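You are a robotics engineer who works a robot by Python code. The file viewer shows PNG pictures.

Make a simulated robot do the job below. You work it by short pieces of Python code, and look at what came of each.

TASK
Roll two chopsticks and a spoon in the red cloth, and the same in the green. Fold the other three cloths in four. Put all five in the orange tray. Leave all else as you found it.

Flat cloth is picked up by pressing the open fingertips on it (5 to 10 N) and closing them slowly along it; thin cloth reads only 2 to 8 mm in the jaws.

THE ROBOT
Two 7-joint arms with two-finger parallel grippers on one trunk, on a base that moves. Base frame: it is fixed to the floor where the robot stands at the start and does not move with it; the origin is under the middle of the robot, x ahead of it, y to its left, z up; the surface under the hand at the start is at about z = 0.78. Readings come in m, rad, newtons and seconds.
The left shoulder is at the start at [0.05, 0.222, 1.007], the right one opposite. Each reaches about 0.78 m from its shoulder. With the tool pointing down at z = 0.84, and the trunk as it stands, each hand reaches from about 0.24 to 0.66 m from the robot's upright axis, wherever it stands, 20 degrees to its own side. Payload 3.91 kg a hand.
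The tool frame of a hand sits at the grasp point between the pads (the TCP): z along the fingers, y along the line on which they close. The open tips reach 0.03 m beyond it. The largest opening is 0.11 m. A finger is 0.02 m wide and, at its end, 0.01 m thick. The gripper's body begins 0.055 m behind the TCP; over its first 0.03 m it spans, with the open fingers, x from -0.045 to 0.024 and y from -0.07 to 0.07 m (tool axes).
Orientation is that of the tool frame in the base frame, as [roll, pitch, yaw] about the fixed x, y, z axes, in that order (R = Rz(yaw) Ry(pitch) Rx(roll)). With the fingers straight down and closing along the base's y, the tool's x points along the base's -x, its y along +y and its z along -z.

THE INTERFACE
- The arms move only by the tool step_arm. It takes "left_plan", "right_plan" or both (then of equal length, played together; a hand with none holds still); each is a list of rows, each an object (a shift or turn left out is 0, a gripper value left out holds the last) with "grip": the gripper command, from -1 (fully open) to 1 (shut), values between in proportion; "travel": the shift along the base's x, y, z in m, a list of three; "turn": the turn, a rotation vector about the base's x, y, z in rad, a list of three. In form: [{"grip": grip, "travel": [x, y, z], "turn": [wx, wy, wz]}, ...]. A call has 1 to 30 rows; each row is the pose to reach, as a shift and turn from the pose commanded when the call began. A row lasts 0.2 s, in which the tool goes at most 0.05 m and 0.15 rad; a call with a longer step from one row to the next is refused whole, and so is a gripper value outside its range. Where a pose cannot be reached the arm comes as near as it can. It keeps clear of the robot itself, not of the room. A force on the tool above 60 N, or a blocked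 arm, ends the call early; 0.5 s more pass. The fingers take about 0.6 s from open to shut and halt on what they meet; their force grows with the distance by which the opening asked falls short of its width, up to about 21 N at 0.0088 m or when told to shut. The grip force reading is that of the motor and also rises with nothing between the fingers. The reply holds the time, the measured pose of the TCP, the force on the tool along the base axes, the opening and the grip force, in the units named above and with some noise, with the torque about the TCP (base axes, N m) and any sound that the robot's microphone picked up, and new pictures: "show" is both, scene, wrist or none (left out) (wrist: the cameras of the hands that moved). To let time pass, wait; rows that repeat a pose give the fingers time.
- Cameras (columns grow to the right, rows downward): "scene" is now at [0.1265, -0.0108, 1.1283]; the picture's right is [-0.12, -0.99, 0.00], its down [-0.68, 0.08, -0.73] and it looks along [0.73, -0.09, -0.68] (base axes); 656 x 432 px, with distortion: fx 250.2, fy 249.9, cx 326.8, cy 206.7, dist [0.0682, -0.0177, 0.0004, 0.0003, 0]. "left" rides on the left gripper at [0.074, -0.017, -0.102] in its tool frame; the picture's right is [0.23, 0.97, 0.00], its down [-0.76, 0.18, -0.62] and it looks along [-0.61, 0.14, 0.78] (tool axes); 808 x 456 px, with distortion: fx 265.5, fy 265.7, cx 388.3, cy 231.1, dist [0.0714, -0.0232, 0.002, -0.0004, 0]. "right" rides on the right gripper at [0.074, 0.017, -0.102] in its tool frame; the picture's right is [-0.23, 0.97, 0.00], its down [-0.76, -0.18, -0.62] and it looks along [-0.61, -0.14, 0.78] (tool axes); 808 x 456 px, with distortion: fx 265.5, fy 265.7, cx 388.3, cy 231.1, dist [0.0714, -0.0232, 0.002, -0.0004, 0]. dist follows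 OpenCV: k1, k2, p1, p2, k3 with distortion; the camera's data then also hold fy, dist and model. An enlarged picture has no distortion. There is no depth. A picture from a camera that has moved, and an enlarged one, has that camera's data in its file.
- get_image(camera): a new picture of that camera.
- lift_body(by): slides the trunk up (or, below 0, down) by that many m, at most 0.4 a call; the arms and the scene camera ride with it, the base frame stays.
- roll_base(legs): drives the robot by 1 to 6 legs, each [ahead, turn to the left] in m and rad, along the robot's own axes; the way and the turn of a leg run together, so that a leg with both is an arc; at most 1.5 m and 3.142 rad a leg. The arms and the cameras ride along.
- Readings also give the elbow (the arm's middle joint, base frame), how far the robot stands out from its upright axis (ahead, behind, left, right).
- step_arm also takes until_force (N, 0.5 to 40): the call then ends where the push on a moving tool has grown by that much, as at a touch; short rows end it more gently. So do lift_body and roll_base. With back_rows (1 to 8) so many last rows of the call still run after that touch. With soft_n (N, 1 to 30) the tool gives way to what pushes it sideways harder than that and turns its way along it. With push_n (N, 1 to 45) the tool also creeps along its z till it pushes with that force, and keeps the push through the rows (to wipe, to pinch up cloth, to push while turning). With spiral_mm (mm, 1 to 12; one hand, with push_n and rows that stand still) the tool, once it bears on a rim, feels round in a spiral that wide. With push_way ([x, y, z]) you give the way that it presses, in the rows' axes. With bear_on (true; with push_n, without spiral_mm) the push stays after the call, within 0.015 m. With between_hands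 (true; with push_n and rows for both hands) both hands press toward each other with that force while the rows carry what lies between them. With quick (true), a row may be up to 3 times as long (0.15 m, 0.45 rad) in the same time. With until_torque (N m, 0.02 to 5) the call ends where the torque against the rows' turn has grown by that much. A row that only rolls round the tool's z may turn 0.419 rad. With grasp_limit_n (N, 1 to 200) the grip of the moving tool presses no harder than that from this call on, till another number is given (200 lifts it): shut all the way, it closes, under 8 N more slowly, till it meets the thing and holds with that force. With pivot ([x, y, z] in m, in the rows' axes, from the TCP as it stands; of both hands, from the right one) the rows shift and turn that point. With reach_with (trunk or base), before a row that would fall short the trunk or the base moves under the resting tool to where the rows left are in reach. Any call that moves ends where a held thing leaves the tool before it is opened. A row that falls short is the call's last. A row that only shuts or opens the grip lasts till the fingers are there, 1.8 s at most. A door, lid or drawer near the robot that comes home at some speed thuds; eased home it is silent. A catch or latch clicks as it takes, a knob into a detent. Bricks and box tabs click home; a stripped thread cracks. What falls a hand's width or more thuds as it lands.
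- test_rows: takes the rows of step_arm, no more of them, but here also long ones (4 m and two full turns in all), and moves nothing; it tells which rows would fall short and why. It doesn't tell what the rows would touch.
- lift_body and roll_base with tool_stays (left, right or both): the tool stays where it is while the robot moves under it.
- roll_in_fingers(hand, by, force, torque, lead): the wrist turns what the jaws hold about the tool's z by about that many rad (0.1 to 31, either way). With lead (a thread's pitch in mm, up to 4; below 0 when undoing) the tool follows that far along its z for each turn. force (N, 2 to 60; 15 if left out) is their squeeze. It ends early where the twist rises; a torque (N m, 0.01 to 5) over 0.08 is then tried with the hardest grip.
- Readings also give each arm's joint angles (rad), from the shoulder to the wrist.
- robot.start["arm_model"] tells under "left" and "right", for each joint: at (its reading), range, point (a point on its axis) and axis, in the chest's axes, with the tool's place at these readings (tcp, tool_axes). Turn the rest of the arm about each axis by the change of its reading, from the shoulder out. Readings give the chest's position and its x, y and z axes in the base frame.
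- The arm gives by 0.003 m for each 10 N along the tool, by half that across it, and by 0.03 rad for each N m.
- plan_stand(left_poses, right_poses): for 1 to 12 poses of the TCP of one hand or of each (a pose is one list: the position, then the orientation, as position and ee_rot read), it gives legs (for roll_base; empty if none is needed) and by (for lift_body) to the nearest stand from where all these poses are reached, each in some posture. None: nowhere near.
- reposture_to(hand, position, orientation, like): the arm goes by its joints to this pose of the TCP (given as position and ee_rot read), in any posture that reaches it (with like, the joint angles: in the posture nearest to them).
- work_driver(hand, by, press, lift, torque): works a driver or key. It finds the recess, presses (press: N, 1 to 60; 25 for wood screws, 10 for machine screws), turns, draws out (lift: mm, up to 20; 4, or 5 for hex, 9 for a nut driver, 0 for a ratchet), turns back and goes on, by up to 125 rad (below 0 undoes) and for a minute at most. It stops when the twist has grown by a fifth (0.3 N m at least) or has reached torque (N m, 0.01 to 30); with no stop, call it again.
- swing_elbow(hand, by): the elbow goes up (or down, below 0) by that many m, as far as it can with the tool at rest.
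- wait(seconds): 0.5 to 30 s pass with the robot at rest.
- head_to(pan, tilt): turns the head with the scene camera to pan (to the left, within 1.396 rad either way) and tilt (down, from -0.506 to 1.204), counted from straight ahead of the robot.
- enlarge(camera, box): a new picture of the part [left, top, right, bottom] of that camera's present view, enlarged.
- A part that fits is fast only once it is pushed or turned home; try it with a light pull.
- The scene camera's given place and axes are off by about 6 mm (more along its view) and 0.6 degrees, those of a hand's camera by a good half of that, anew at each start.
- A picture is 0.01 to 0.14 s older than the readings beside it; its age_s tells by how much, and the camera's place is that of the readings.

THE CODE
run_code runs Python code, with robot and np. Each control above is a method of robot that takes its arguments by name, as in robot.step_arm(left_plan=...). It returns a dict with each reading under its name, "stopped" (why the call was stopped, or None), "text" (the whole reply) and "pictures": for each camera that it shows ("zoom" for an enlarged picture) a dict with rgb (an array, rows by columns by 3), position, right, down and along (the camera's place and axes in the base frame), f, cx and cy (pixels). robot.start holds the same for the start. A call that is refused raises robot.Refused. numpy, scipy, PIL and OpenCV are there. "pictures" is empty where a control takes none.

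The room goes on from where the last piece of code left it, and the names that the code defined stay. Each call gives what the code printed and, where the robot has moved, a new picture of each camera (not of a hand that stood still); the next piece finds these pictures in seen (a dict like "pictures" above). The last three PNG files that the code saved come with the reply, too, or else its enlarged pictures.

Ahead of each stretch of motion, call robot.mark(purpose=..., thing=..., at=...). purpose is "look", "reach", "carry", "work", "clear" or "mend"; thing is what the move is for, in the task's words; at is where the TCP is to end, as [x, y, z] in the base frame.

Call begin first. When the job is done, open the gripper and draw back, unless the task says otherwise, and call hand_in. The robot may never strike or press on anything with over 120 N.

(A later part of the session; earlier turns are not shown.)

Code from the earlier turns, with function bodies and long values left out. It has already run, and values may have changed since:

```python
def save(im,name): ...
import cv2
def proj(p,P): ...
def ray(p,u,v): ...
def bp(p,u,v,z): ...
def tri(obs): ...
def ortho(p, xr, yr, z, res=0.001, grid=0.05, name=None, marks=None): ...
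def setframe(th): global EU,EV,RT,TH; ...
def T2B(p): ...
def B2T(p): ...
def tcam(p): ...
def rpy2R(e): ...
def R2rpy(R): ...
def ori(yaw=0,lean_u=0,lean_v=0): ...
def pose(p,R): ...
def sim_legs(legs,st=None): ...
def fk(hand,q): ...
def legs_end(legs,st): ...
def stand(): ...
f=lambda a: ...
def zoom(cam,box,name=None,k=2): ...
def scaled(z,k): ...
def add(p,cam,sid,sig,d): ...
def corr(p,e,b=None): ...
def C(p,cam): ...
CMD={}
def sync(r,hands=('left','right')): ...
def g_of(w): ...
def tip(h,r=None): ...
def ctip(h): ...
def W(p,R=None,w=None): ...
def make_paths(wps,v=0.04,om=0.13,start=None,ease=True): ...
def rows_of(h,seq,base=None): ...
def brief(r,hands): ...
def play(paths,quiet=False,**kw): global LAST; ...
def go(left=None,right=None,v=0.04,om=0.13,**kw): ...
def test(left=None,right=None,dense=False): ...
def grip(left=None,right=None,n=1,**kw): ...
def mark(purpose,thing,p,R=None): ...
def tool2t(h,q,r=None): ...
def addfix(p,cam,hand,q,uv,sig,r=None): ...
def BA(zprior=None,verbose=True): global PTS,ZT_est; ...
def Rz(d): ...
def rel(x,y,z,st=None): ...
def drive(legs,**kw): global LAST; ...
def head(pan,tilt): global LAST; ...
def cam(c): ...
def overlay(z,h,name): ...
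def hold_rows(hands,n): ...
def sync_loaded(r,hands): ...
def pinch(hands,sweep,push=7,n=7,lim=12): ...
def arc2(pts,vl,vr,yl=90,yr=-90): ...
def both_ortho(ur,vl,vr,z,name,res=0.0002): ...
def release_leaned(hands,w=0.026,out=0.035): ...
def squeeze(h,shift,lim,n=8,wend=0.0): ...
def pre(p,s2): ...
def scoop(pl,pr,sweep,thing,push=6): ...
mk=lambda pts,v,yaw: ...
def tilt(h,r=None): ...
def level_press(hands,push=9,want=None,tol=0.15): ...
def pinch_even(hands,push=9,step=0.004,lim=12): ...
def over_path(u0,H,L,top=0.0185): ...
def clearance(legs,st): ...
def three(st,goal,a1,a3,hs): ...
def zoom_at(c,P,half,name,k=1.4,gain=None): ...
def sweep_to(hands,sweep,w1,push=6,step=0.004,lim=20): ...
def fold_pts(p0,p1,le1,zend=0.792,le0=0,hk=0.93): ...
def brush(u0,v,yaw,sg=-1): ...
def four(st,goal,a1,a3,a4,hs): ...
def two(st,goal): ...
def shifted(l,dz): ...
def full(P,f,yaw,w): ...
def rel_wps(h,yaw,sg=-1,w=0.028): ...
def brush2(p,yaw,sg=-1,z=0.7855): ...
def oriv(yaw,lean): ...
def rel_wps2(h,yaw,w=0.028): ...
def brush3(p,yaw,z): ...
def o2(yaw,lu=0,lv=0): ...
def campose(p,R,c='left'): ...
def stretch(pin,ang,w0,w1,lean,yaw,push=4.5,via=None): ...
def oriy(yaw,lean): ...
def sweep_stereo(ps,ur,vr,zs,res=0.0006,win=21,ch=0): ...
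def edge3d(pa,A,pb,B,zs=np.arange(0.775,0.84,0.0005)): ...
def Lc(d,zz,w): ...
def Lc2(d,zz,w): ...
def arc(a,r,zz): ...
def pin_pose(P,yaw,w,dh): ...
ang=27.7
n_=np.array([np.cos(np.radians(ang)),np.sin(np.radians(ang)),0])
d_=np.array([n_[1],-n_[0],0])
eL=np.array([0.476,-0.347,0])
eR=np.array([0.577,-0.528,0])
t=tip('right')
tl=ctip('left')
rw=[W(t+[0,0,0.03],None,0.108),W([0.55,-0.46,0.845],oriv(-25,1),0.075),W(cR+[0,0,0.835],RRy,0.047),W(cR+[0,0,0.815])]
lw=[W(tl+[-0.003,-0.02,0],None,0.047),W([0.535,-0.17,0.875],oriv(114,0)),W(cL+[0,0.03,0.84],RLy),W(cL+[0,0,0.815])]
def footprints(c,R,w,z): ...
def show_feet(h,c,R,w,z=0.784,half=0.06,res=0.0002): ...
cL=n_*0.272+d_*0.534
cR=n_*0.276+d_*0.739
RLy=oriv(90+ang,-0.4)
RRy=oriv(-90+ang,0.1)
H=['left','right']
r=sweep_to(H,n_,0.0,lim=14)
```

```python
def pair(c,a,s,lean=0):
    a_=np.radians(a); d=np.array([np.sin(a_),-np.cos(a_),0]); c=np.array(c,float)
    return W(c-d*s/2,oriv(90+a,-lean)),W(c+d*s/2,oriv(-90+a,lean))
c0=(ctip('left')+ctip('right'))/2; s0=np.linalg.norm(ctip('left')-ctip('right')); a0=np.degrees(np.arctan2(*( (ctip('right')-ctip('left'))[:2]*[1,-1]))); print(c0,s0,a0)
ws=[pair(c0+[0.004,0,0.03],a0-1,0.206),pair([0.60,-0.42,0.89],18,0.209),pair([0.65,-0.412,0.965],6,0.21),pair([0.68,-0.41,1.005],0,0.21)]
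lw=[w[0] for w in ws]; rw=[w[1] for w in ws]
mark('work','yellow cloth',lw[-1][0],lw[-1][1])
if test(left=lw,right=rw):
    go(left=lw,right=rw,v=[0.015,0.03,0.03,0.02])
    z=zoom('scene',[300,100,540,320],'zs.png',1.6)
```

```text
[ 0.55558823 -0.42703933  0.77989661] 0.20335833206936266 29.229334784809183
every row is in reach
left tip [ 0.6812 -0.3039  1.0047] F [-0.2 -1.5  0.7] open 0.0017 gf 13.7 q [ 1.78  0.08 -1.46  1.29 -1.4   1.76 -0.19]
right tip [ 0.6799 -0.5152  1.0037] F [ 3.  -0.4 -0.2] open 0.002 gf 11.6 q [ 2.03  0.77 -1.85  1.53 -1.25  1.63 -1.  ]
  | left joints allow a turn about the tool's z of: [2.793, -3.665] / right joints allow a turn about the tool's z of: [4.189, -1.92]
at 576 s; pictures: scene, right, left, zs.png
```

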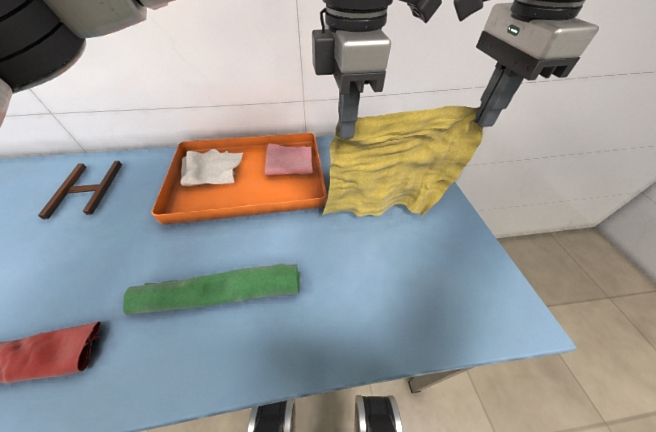

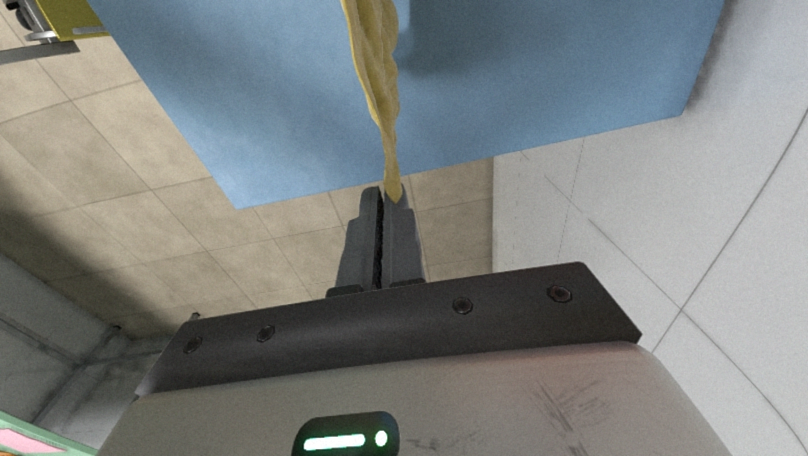

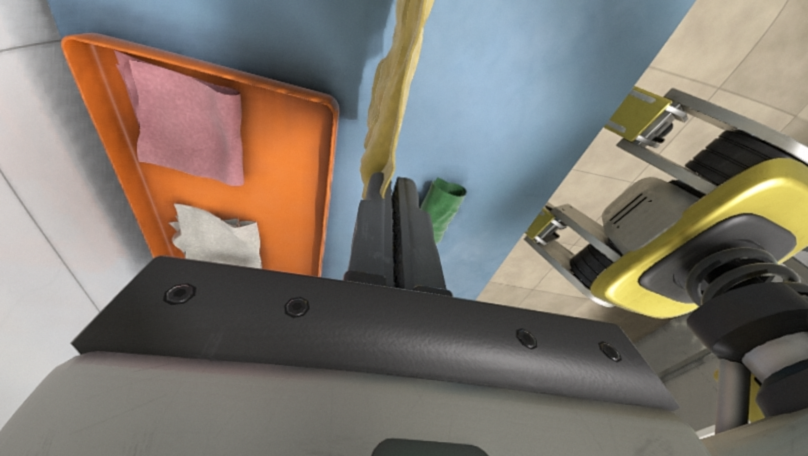

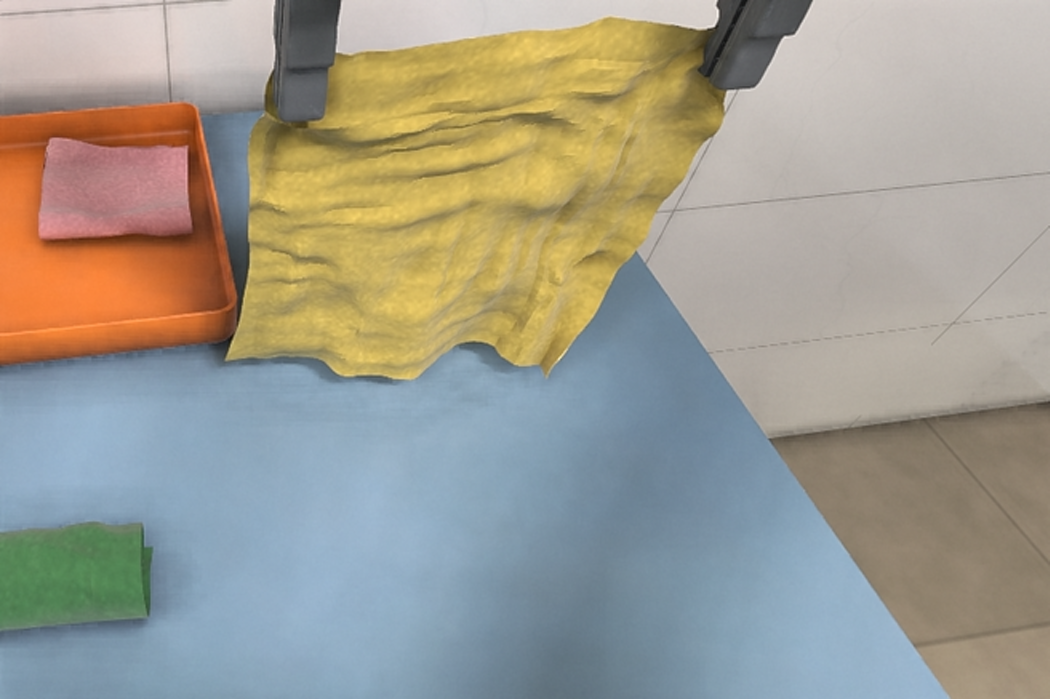

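```python
Zs=C(z,'scene'); pl=cam('left'); pr=cam('right')
for px in [(226,361),(300,358),(345,377),(412,380),(465,342),(548,378),(610,18),(380,52)]:
    d=ray(Zs,*px); print(px,[np.round(Zs['position']+d*(uu-Zs['position'][0])/d[0],3) for uu in (0.67,0.68,0.69)])
zl=zoom('left',[300,0,500,220],'zl.png',1.3); zb=zoom('right',[300,0,500,220],'zr.png',1.3)
```

```text
(226, 361) [array([ 0.67 , -0.267,  0.841]), array([ 0.68 , -0.268,  0.829]), array([ 0.69 , -0.269,  0.816])]
(300, 358) [array([ 0.67 , -0.312,  0.836]), array([ 0.68 , -0.315,  0.823]), array([ 0.69 , -0.318,  0.811])]
(345, 377) [array([ 0.67 , -0.343,  0.811]), array([ 0.68 , -0.347,  0.798]), array([ 0.69 , -0.351,  0.785])]
(412, 380) [array([ 0.67, -0.39,  0.8 ]), array([ 0.68 , -0.395,  0.786]), array([ 0.69 , -0.4  ,  0.773])]
(465, 342) [array([ 0.67 , -0.418,  0.833]), array([ 0.68 , -0.425,  0.821]), array([ 0.69 , -0.431,  0.808])]
(548, 378) [array([ 0.67 , -0.488,  0.784]), array([ 0.68 , -0.497,  0.77 ]), array([ 0.69 , -0.506,  0.756])]
(610, 18) [array([ 0.67 , -0.436,  1.044]), array([ 0.68 , -0.443,  1.039]), array([ 0.69 , -0.45 ,  1.033])]
(380, 52) [array([ 0.67 , -0.334,  1.036]), array([ 0.68 , -0.338,  1.03 ]), array([ 0.69 , -0.341,  1.025])]
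at 578 s; pictures: zl.png, zr.png
```

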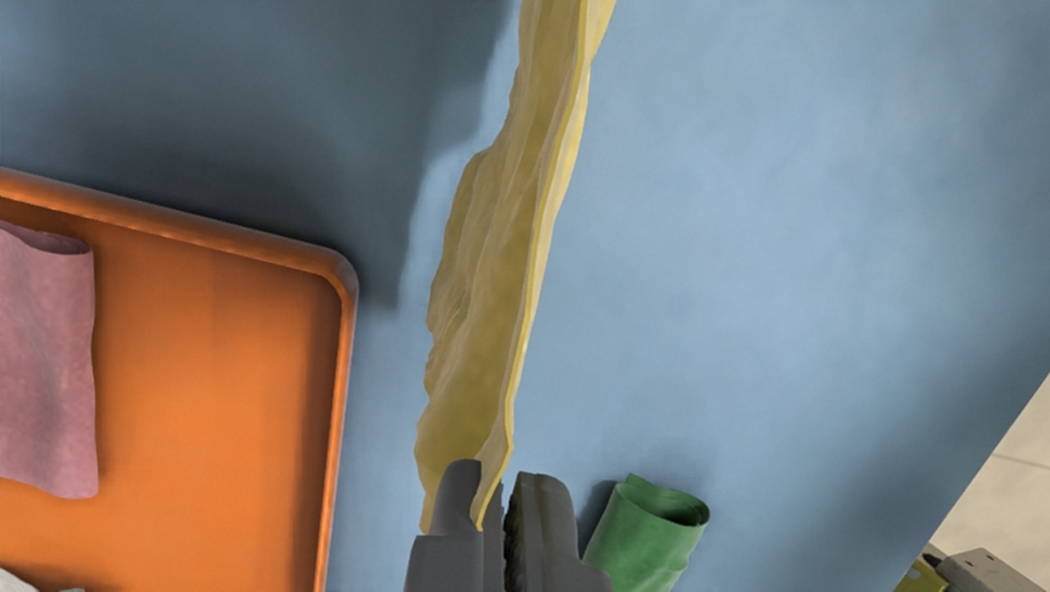

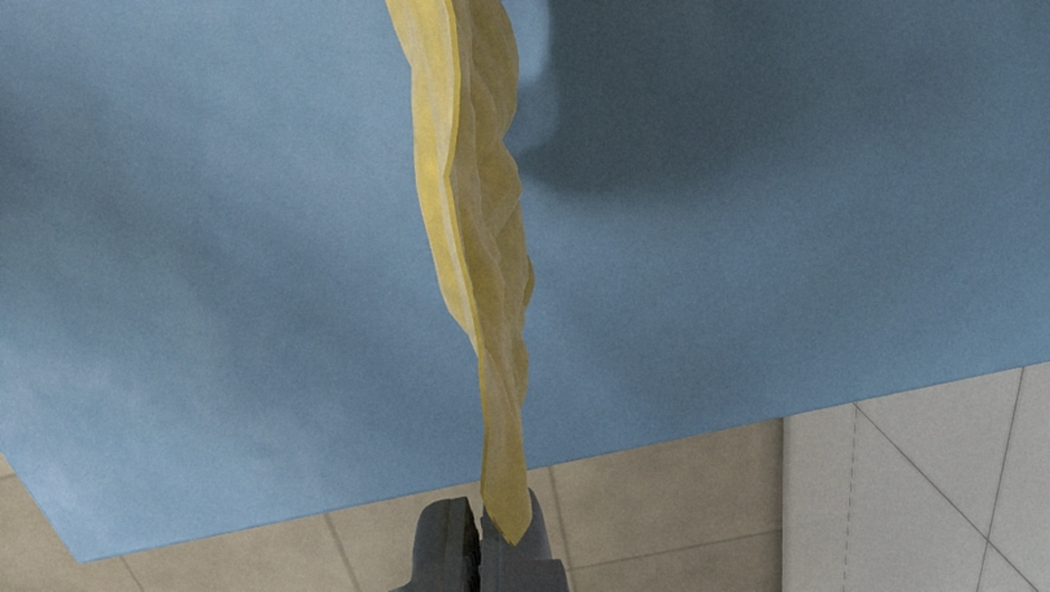

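```python
ws=[pair([0.684,-0.415,0.99],0,0.21),pair([0.665,-0.418,0.972],0,0.21),pair([0.60,-0.42,0.935],0,0.21,4),pair([0.545,-0.42,0.892],0,0.21,4),pair([0.515,-0.42,0.868],0,0.21,0)]
lw=[w[0] for w in ws]; rw=[w[1] for w in ws]
mark('work','yellow cloth',lw[-1][0],lw[-1][1])
if test(left=lw,right=rw):
    go(left=lw,right=rw,v=[0.015,0.018,0.022,0.022,0.018])
    a=ortho(cam('left'),(0.48,0.74),(-0.58,-0.26),0.783,0.0005,0.02); b=ortho(cam('right'),(0.48,0.74),(-0.58,-0.26),0.783,0.0005,0.02); save(np.hstack([a,b]),'o.png')
```

```text
every row is in reach
left tip [ 0.5163 -0.3141  0.868 ] F [ 0.2 -0.4  1. ] open 0.0017 gf 13.6 q [ 1.58  0.04 -1.63  1.88 -1.58  1.52  0.42]
right tip [ 0.5151 -0.525   0.8667] F [3.7 0.1 1.6] open 0.002 gf 11.9 q [ 1.91  1.28 -2.02  2.3  -1.58  1.42 -0.73]
  | left joints allow a turn about the tool's z of: [3.316, -2.618] / right joints allow a turn about the tool's z of: [3.665, -2.269]
at 581 s; pictures: scene, right, left, o.png
```

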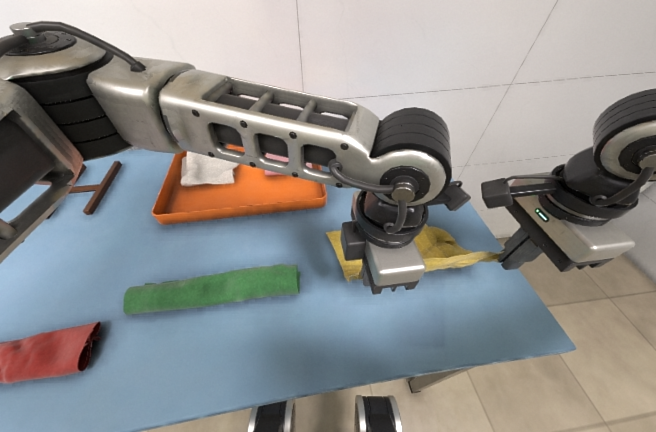

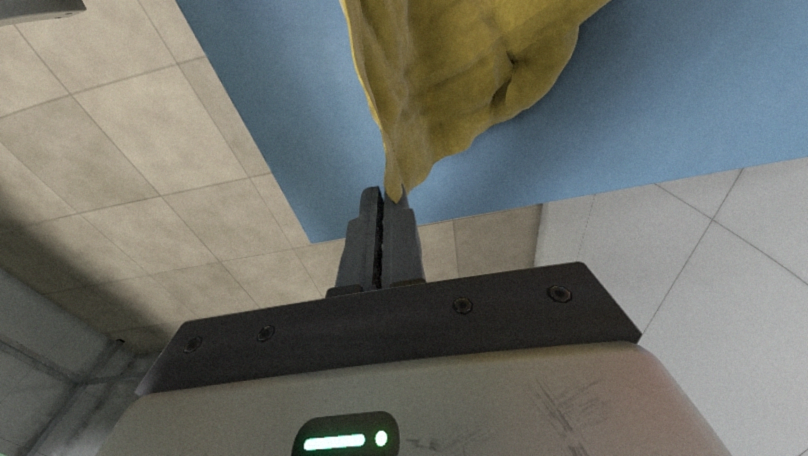

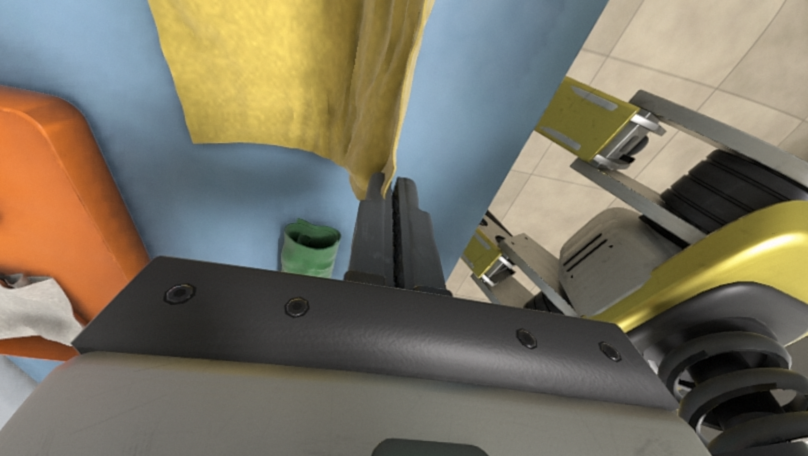

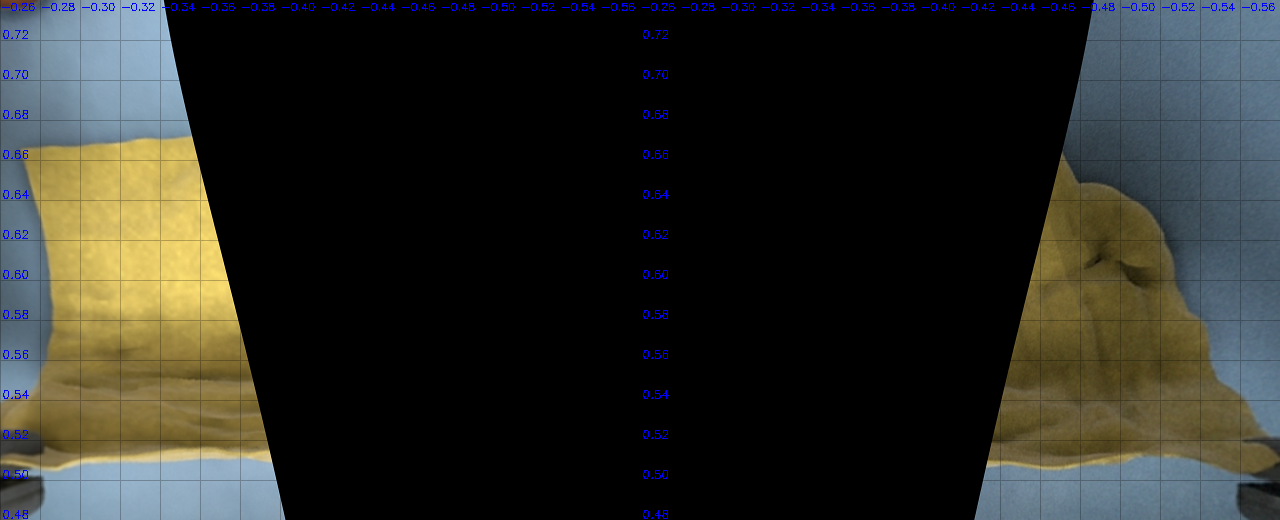

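```python
z=zoom('scene',[385,205,495,285],'zs.png',1.6); zb=zoom('right',[370,0,650,190],'zr.png',1.5)
Zs=C(z,'scene'); ortho(cam('scene'),(0.48,0.74),(-0.58,-0.26),0.786,0.0004,0.02,'o.png');
```

```text
at 581 s; pictures: zs.png, zr.png, o.png
```

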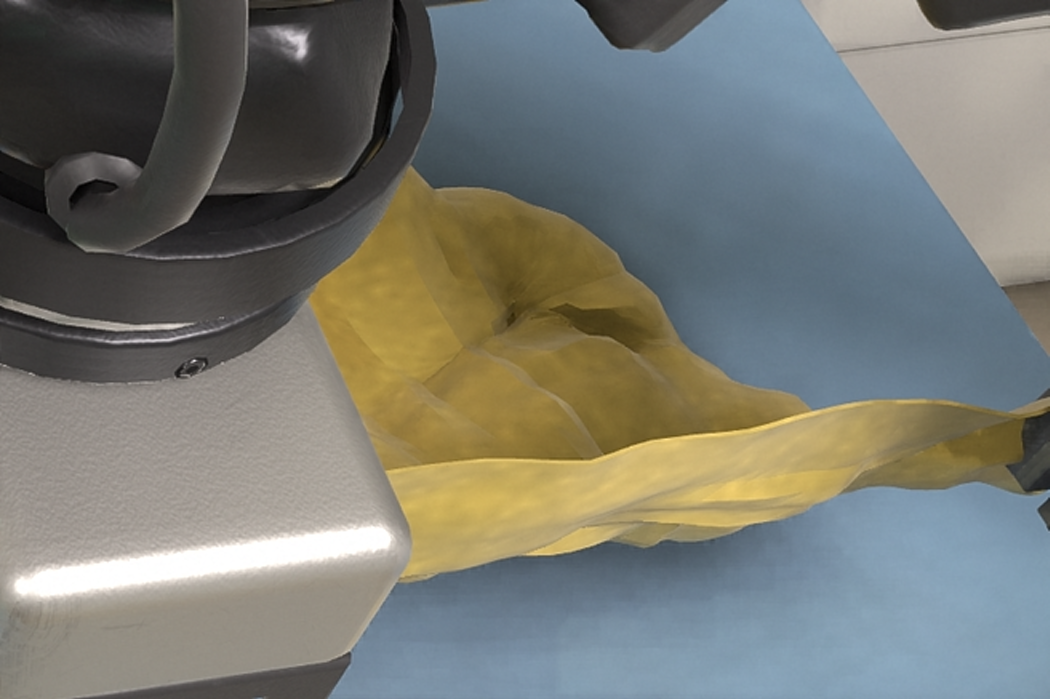

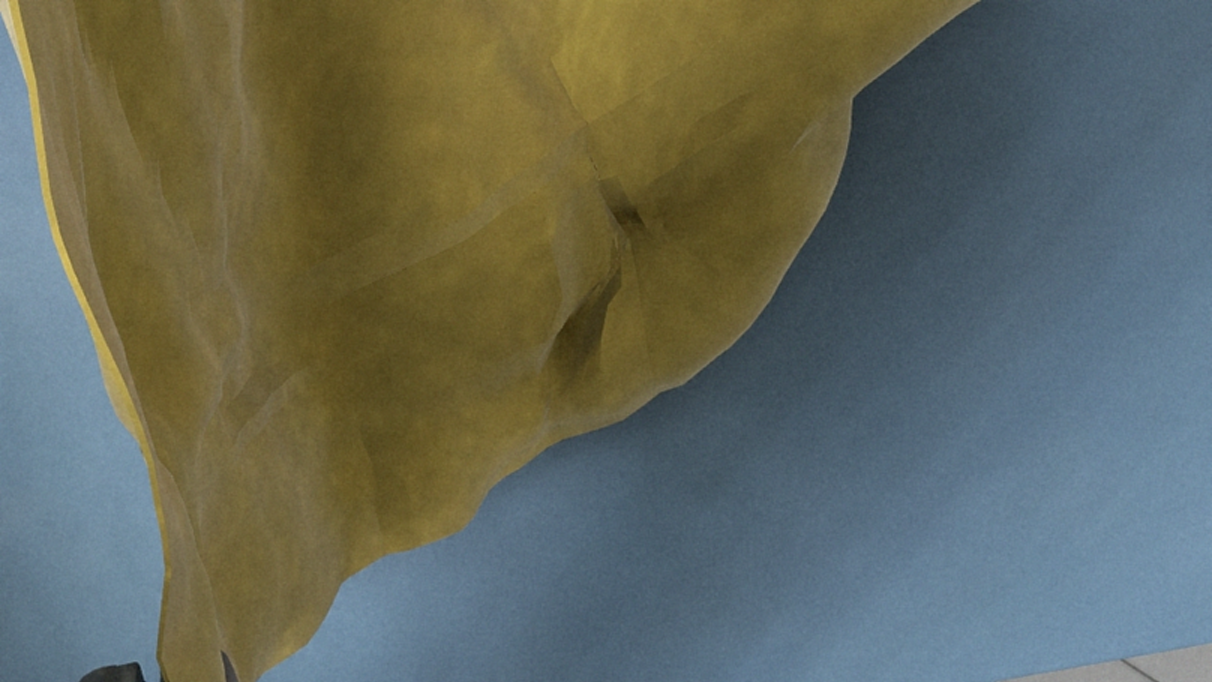

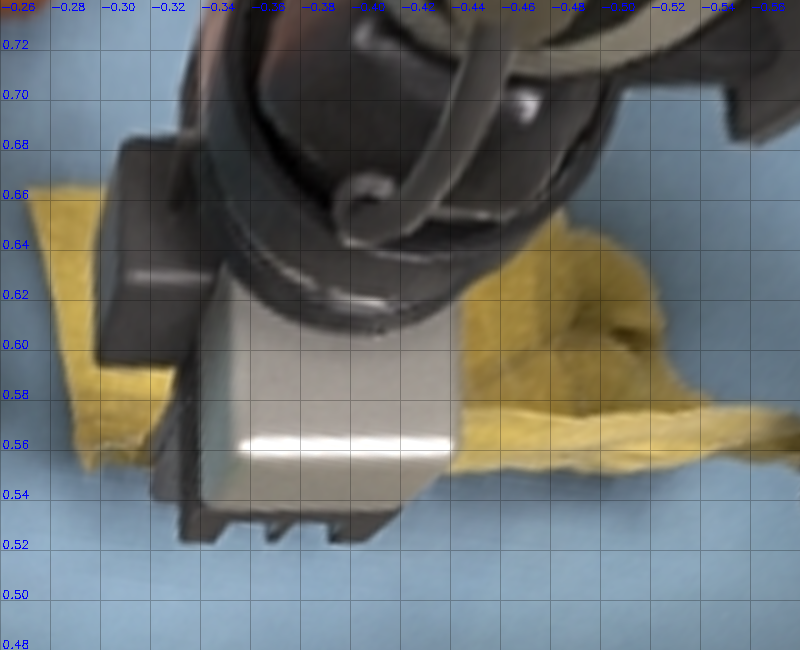

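```python
ws=[pair([0.555,-0.422,0.925],0,0.21),pair([0.62,-0.43,0.985],0,0.211),pair([0.68,-0.45,1.015],0,0.212),pair([0.715,-0.465,1.012],0,0.212)]
lw=[w[0] for w in ws]; rw=[w[1] for w in ws]
mark('mend','yellow cloth',lw[-1][0],lw[-1][1])
if test(left=lw,right=rw):
    go(left=lw,right=rw,v=[0.03,0.03,0.025,0.012])
    z=zoom('scene',[320,95,520,235],'zs.png',1.8); Zs=C(z,'scene')
```

```text
every row is in reach
left tip [ 0.7163 -0.3583  1.0132] F [-1.2 -0.9  1.1] open 0.0017 gf 14.1 q [ 1.8  -0.18 -1.47  0.82 -1.44  1.77 -0.4 ]
right tip [ 0.7153 -0.5708  1.0109] F [2.4 2.2 0.4] open 0.002 gf 11.7 q [ 1.99  0.74 -1.86  1.26 -1.28  1.68 -1.23]
  | left joints allow a turn about the tool's z of: [2.618, -3.491] / right joints allow a turn about the tool's z of: [4.363, -1.745]
at 585 s; pictures: scene, right, left, zs.png
```

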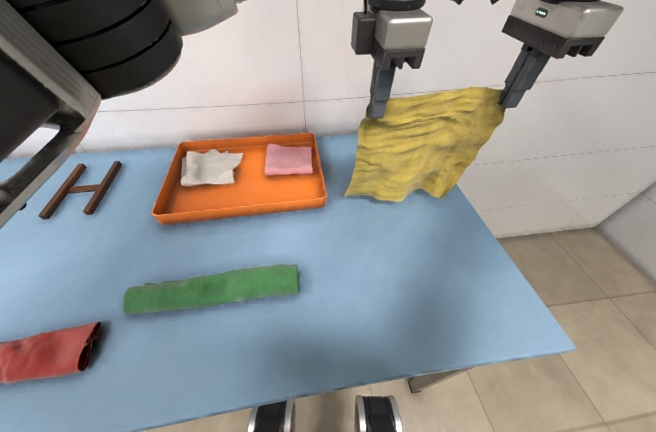

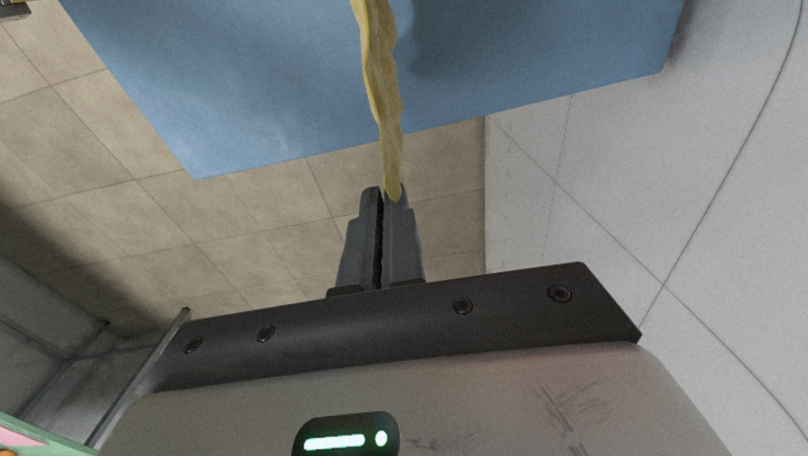

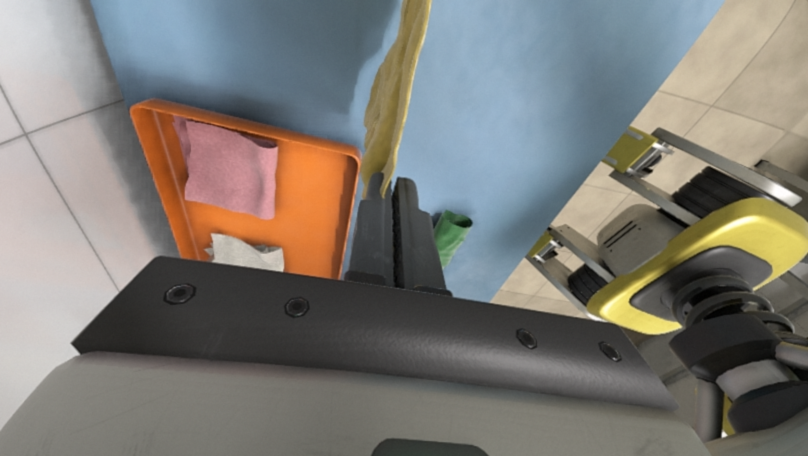

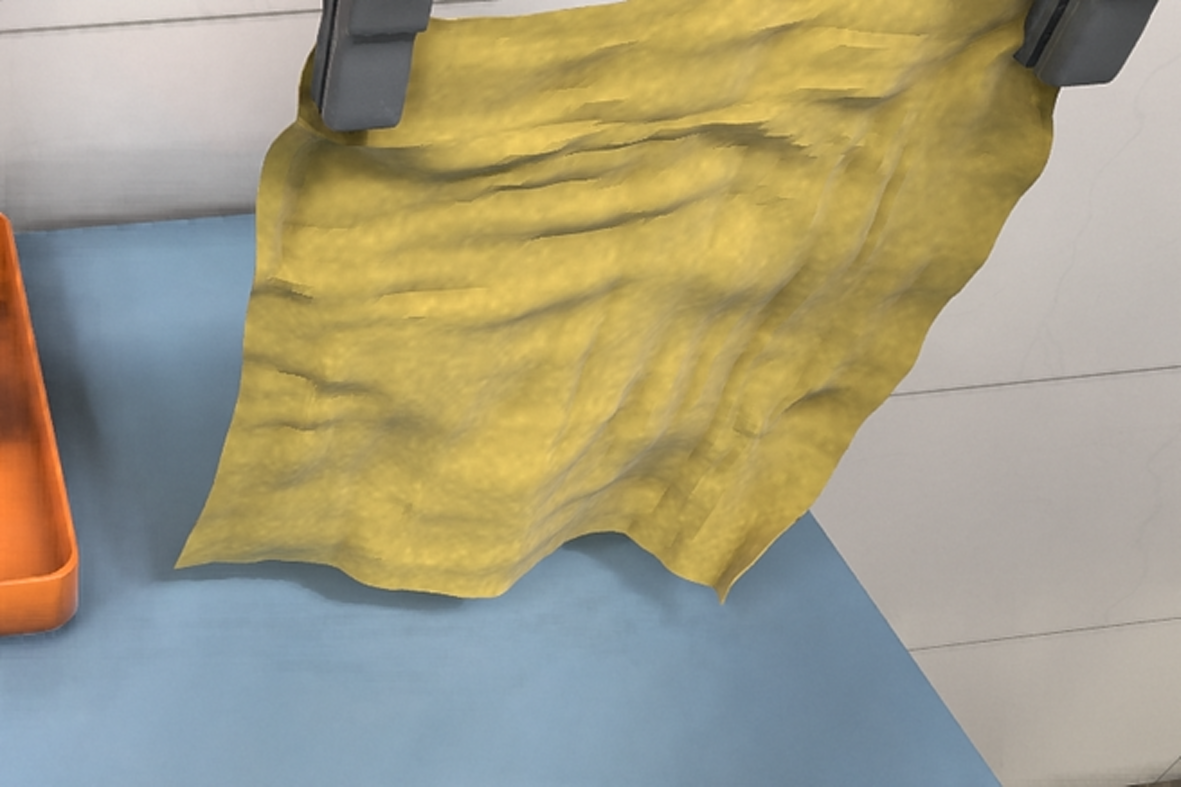

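```python
zb=zoom('right',[300,0,480,130],'zr.png',1.6); Zr=C(zb,'right')
im=zb['rgb'].copy()
for px,col in [((724,604),(255,0,0)),((175,568),(0,255,0)),((490,597),(0,0,255)),((612,531),(255,0,255))]:
    d=ray(Zs,*px)
    for zz in np.arange(0.78,0.861,0.01):
        X=bp(Zs,*px,zz); q=proj(Zr,X)
        if np.isfinite(q).all() and abs(q[0])<5000: cv2.circle(im,(int(q[0]),int(q[1])),3,col,-1); cv2.putText(im,'%d'%round((zz-0.78)*100),(int(q[0])+3,int(q[1])-5),0,0.45,col,1)
    print(px,[np.round(bp(Zs,*px,zz),3) for zz in (0.80,0.81,0.82,0.83)])
save(im,'zr.png')
```

```text
(724, 604) [array([ 0.697, -0.536,  0.8  ]), array([ 0.689, -0.528,  0.81 ]), array([ 0.681, -0.521,  0.82 ]), array([ 0.673, -0.513,  0.83 ])]
(175, 568) [array([ 0.747, -0.324,  0.8  ]), array([ 0.738, -0.322,  0.81 ]), array([ 0.729, -0.32 ,  0.82 ]), array([ 0.72 , -0.317,  0.83 ])]
(490, 597) [array([ 0.714, -0.445,  0.8  ]), array([ 0.705, -0.44 ,  0.81 ]), array([ 0.697, -0.435,  0.82 ]), array([ 0.688, -0.429,  0.83 ])]
(612, 531) [array([ 0.742, -0.508,  0.8  ]), array([ 0.733, -0.501,  0.81 ]), array([ 0.724, -0.494,  0.82 ]), array([ 0.715, -0.487,  0.83 ])]
at 586 s; pictures: zr.png
```

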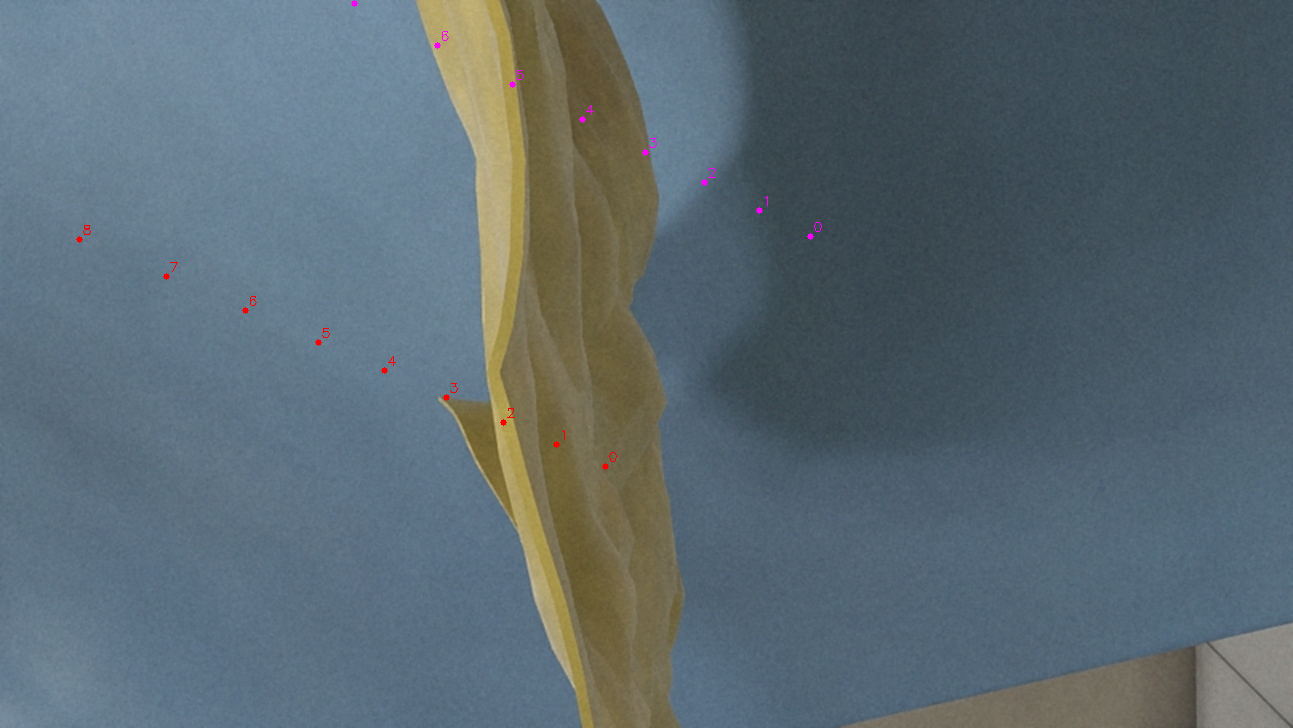

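```python
ws=[pair([0.63,-0.44,1.012],0,0.212),pair([0.555,-0.412,1.002],0,0.212),pair([0.545,-0.408,0.987],0,0.212),pair([0.565,-0.412,0.972],0,0.212),pair([0.63,-0.422,0.95],0,0.212,-4),pair([0.70,-0.428,0.90],0,0.212,-4),pair([0.735,-0.43,0.868],0,0.212,0)]
lw=[w[0] for w in ws]; rw=[w[1] for w in ws]
mark('work','yellow cloth',lw[-1][0],lw[-1][1])
if test(left=lw,right=rw):
    go(left=lw,right=rw,v=[0.028,0.025,0.01,0.018,0.025,0.025,0.018])
    z=zoom('scene',[310,170,510,310],'zs.png',1.8); Zs=C(z,'scene')
    ortho(Zs,(0.52,0.78),(-0.58,-0.26),0.784,0.0004,0.02,'o.png')
```

```text
every row is in reach
left tip [ 0.7353 -0.3234  0.8683] F [-2.3 -1.8  2.5] open 0.0017 gf 13.6 q [ 1.55 -0.02 -1.6   1.02 -1.57  1.54 -0.38]
right tip [ 0.7349 -0.5357  0.8666] F [1.8 2.1 2.2] open 0.002 gf 12.4 q [ 1.74  0.66 -1.93  1.29 -1.37  1.37 -1.13]
  | left joints allow a turn about the tool's z of: [2.618, -3.316] / right joints allow a turn about the tool's z of: [4.189, -1.745]
at 590 s; pictures: scene, right, left, zs.png, o.png
```

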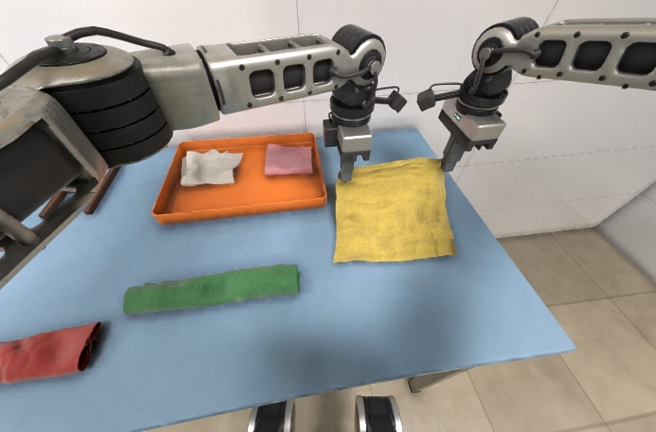

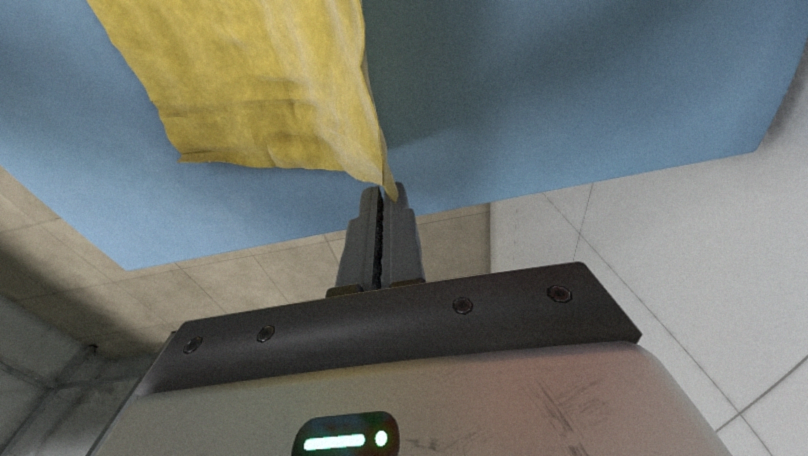

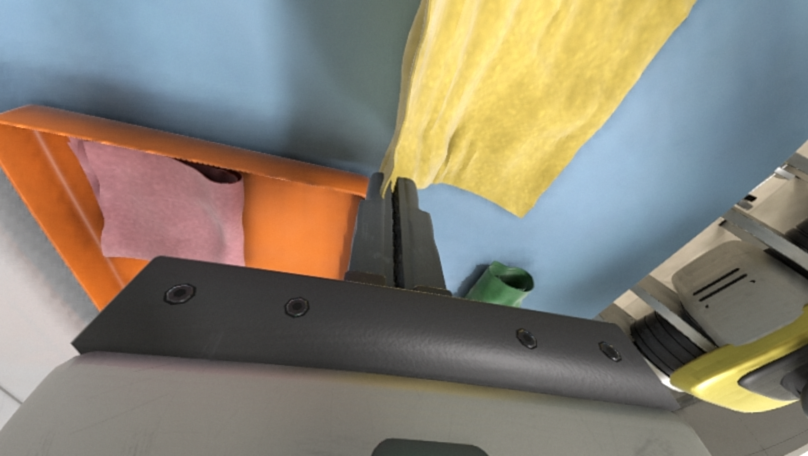

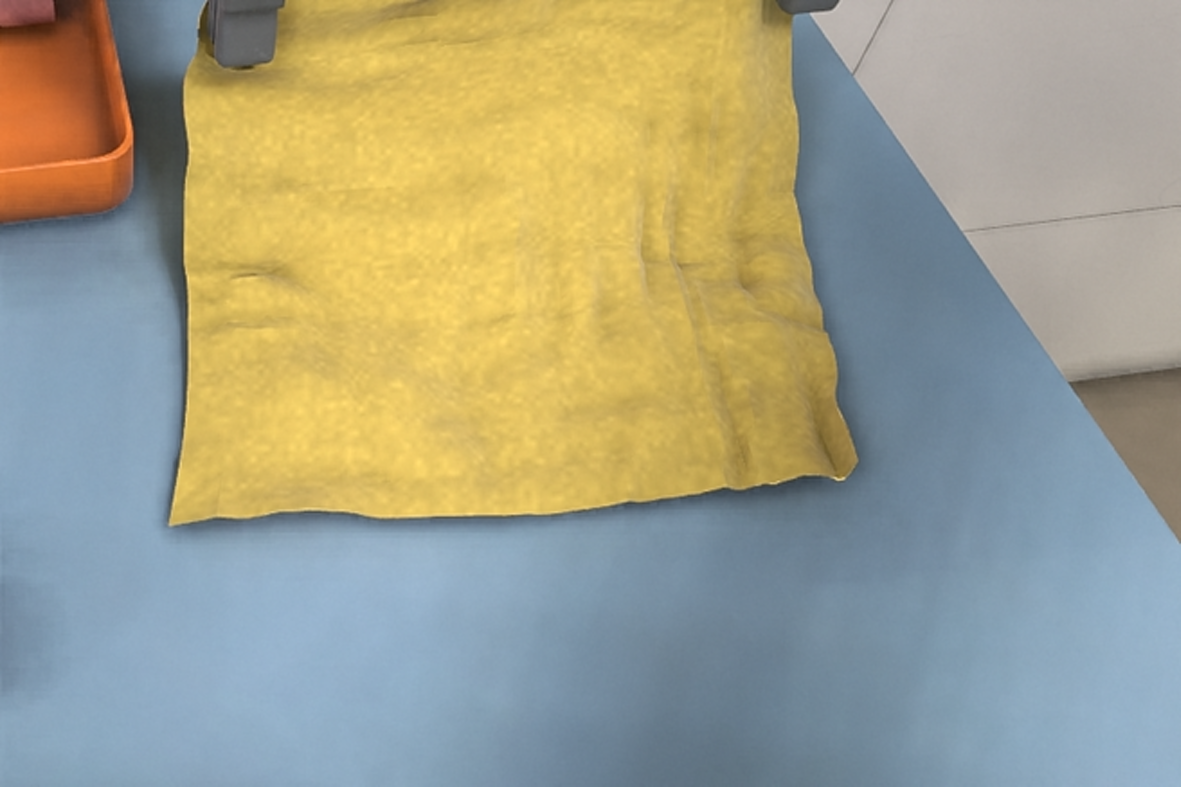

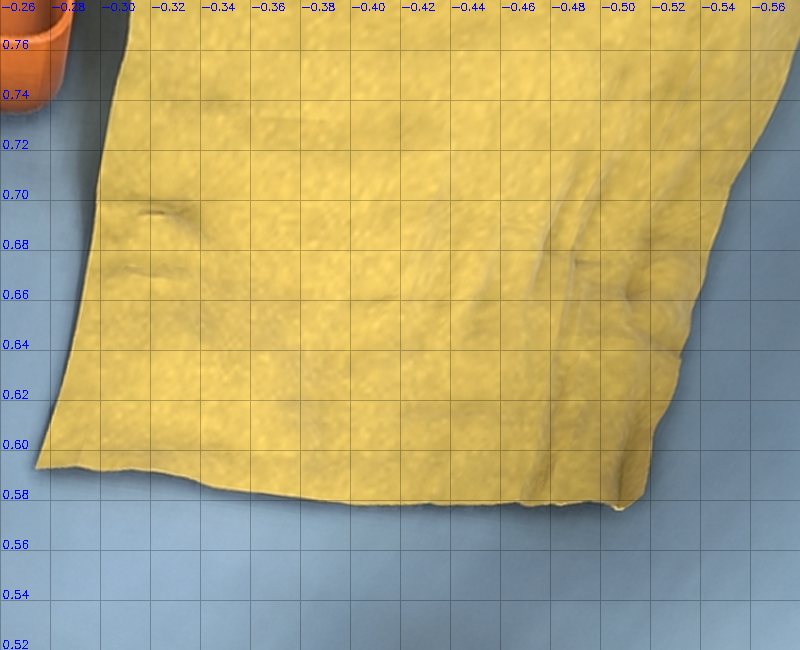

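```python
ws=[pair([0.71,-0.425,0.865],-1.5,0.212,8),pair([0.675,-0.417,0.856],-3,0.212,16),pair([0.643,-0.41,0.833],-4,0.212,23),pair([0.625,-0.406,0.807],-4.5,0.212,27),pair([0.620,-0.405,0.793],-4.5,0.212,28)]
lw=[w[0] for w in ws]; rw=[w[1] for w in ws]
mark('work','yellow cloth',lw[-1][0],lw[-1][1])
if test(left=lw,right=rw):
    go(left=lw,right=rw,v=[0.018,0.02,0.02,0.016,0.008])
    a=ortho(cam('left'),(0.54,0.74),(-0.40,-0.25),0.786,0.0003,0.01); b=ortho(cam('right'),(0.54,0.74),(-0.57,-0.42),0.786,0.0003,0.01); save(np.hstack([a,b]),'o.png')
```

```text
every row is in reach
left tip [ 0.6289 -0.2991  0.7926] F [-1.5 -1.5  1.4] open 0.0017 gf 14.0 q [ 1.5   0.08 -1.92  1.87 -2.21  1.44  0.43]
right tip [ 0.6114 -0.5109  0.7918] F [3.8 1.7 1.3] open 0.002 gf 12.0 q [ 1.64  1.14 -2.13  2.25 -2.39  1.   -0.23]
  | left joints allow a turn about the tool's z of: [3.665, -3.142] / right joints allow a turn about the tool's z of: [3.491, -2.967]
at 593 s; pictures: scene, right, left, o.png
```

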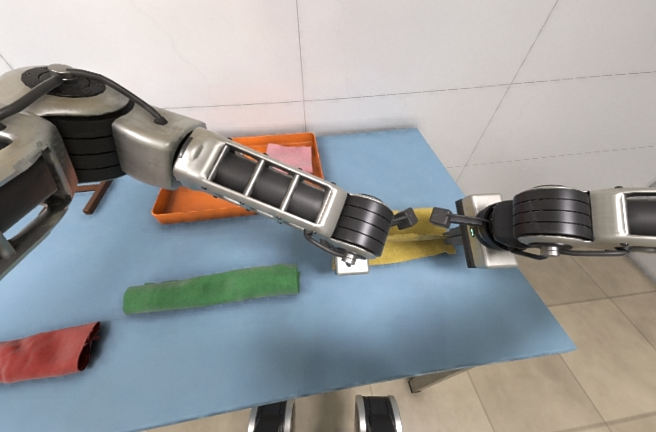

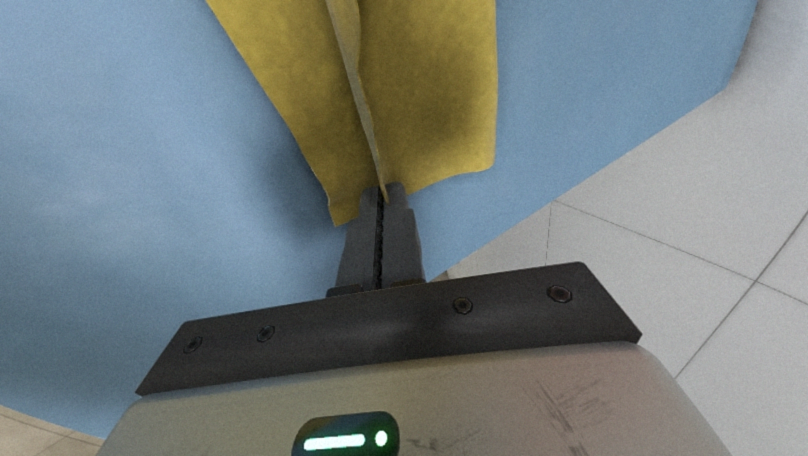

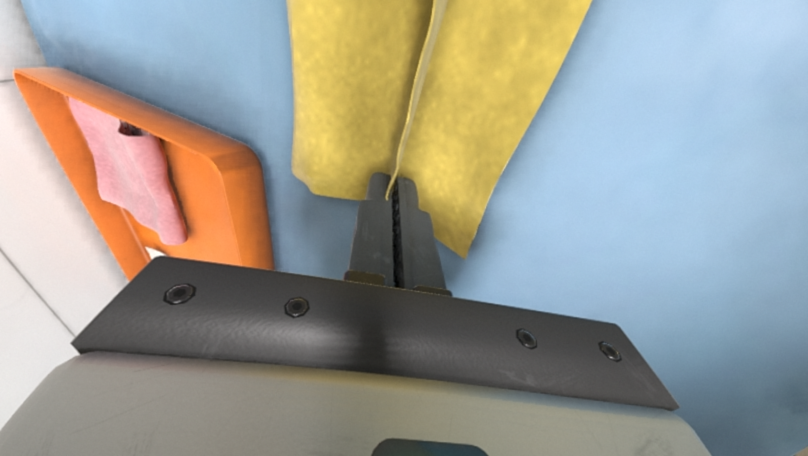

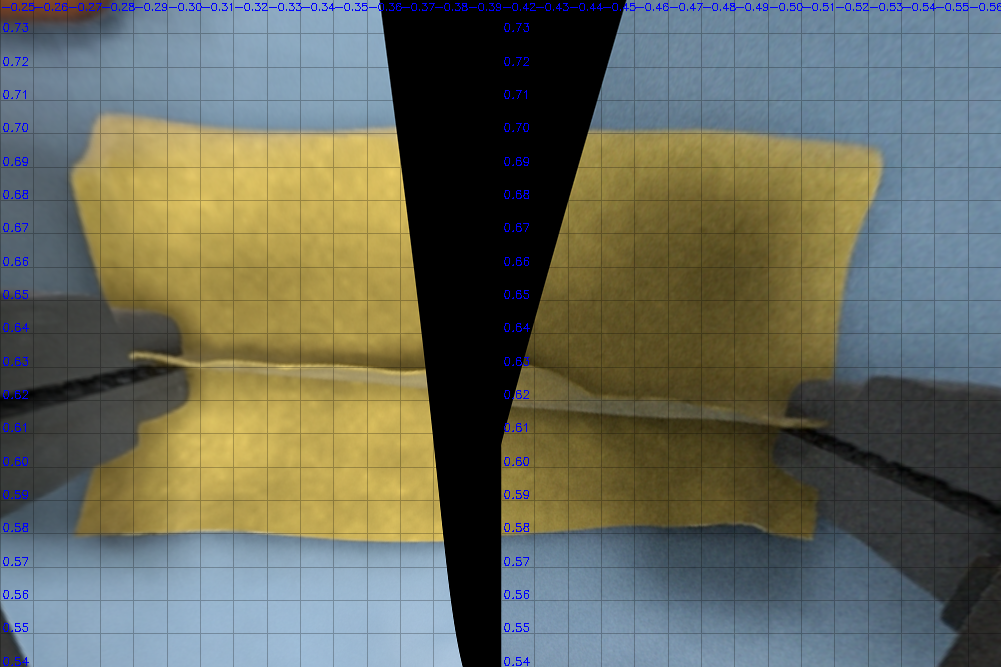

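```python
pL=ctip('left')+[-0.009,0,0]; pR=ctip('right')+[0.0,0,0]
mark('work','yellow cloth',pL,CMD['left'][1])
go(left=[W(pL,ori(90,28))],right=[W(pR,ori(-90,28))],v=0.005,quiet=True)
lw=rel_wps('left',90); rw=rel_wps('right',-90)
mark('clear','yellow cloth',lw[-1][0],lw[-1][1])
if test(left=lw,right=rw):
    go(left=lw,right=rw,v=[0.004,0.012])
    a=ortho(cam('left'),(0.54,0.74),(-0.40,-0.25),0.786,0.0003,0.01); b=ortho(cam('right'),(0.54,0.74),(-0.57,-0.42),0.786,0.0003,0.01); save(np.hstack([a,b]),'o.png')
    zl=zoom('left',[220,60,560,280],'zl.png',1.2); zb=zoom('right',[240,60,580,280],'zr.png',1.2)
```

```text
every row is in reach
left tip [ 0.6041 -0.2983  0.8085] F [ 0.3 -0.   0.5] open 0.0277 gf 0.0 q [ 1.51  0.03 -1.89  1.93 -2.19  1.58  0.57]
right tip [ 0.5957 -0.5109  0.8074] F [ 2.3 -0.2  0.1] open 0.0277 gf 0.1 q [ 1.69  1.24 -2.16  2.34 -2.42  0.98 -0.32]
  | left joints allow a turn about the tool's z of: [3.84, -2.967] / right joints allow a turn about the tool's z of: [3.491, -2.793]
at 595 s; pictures: scene, right, left, o.png, zl.png, zr.png
```

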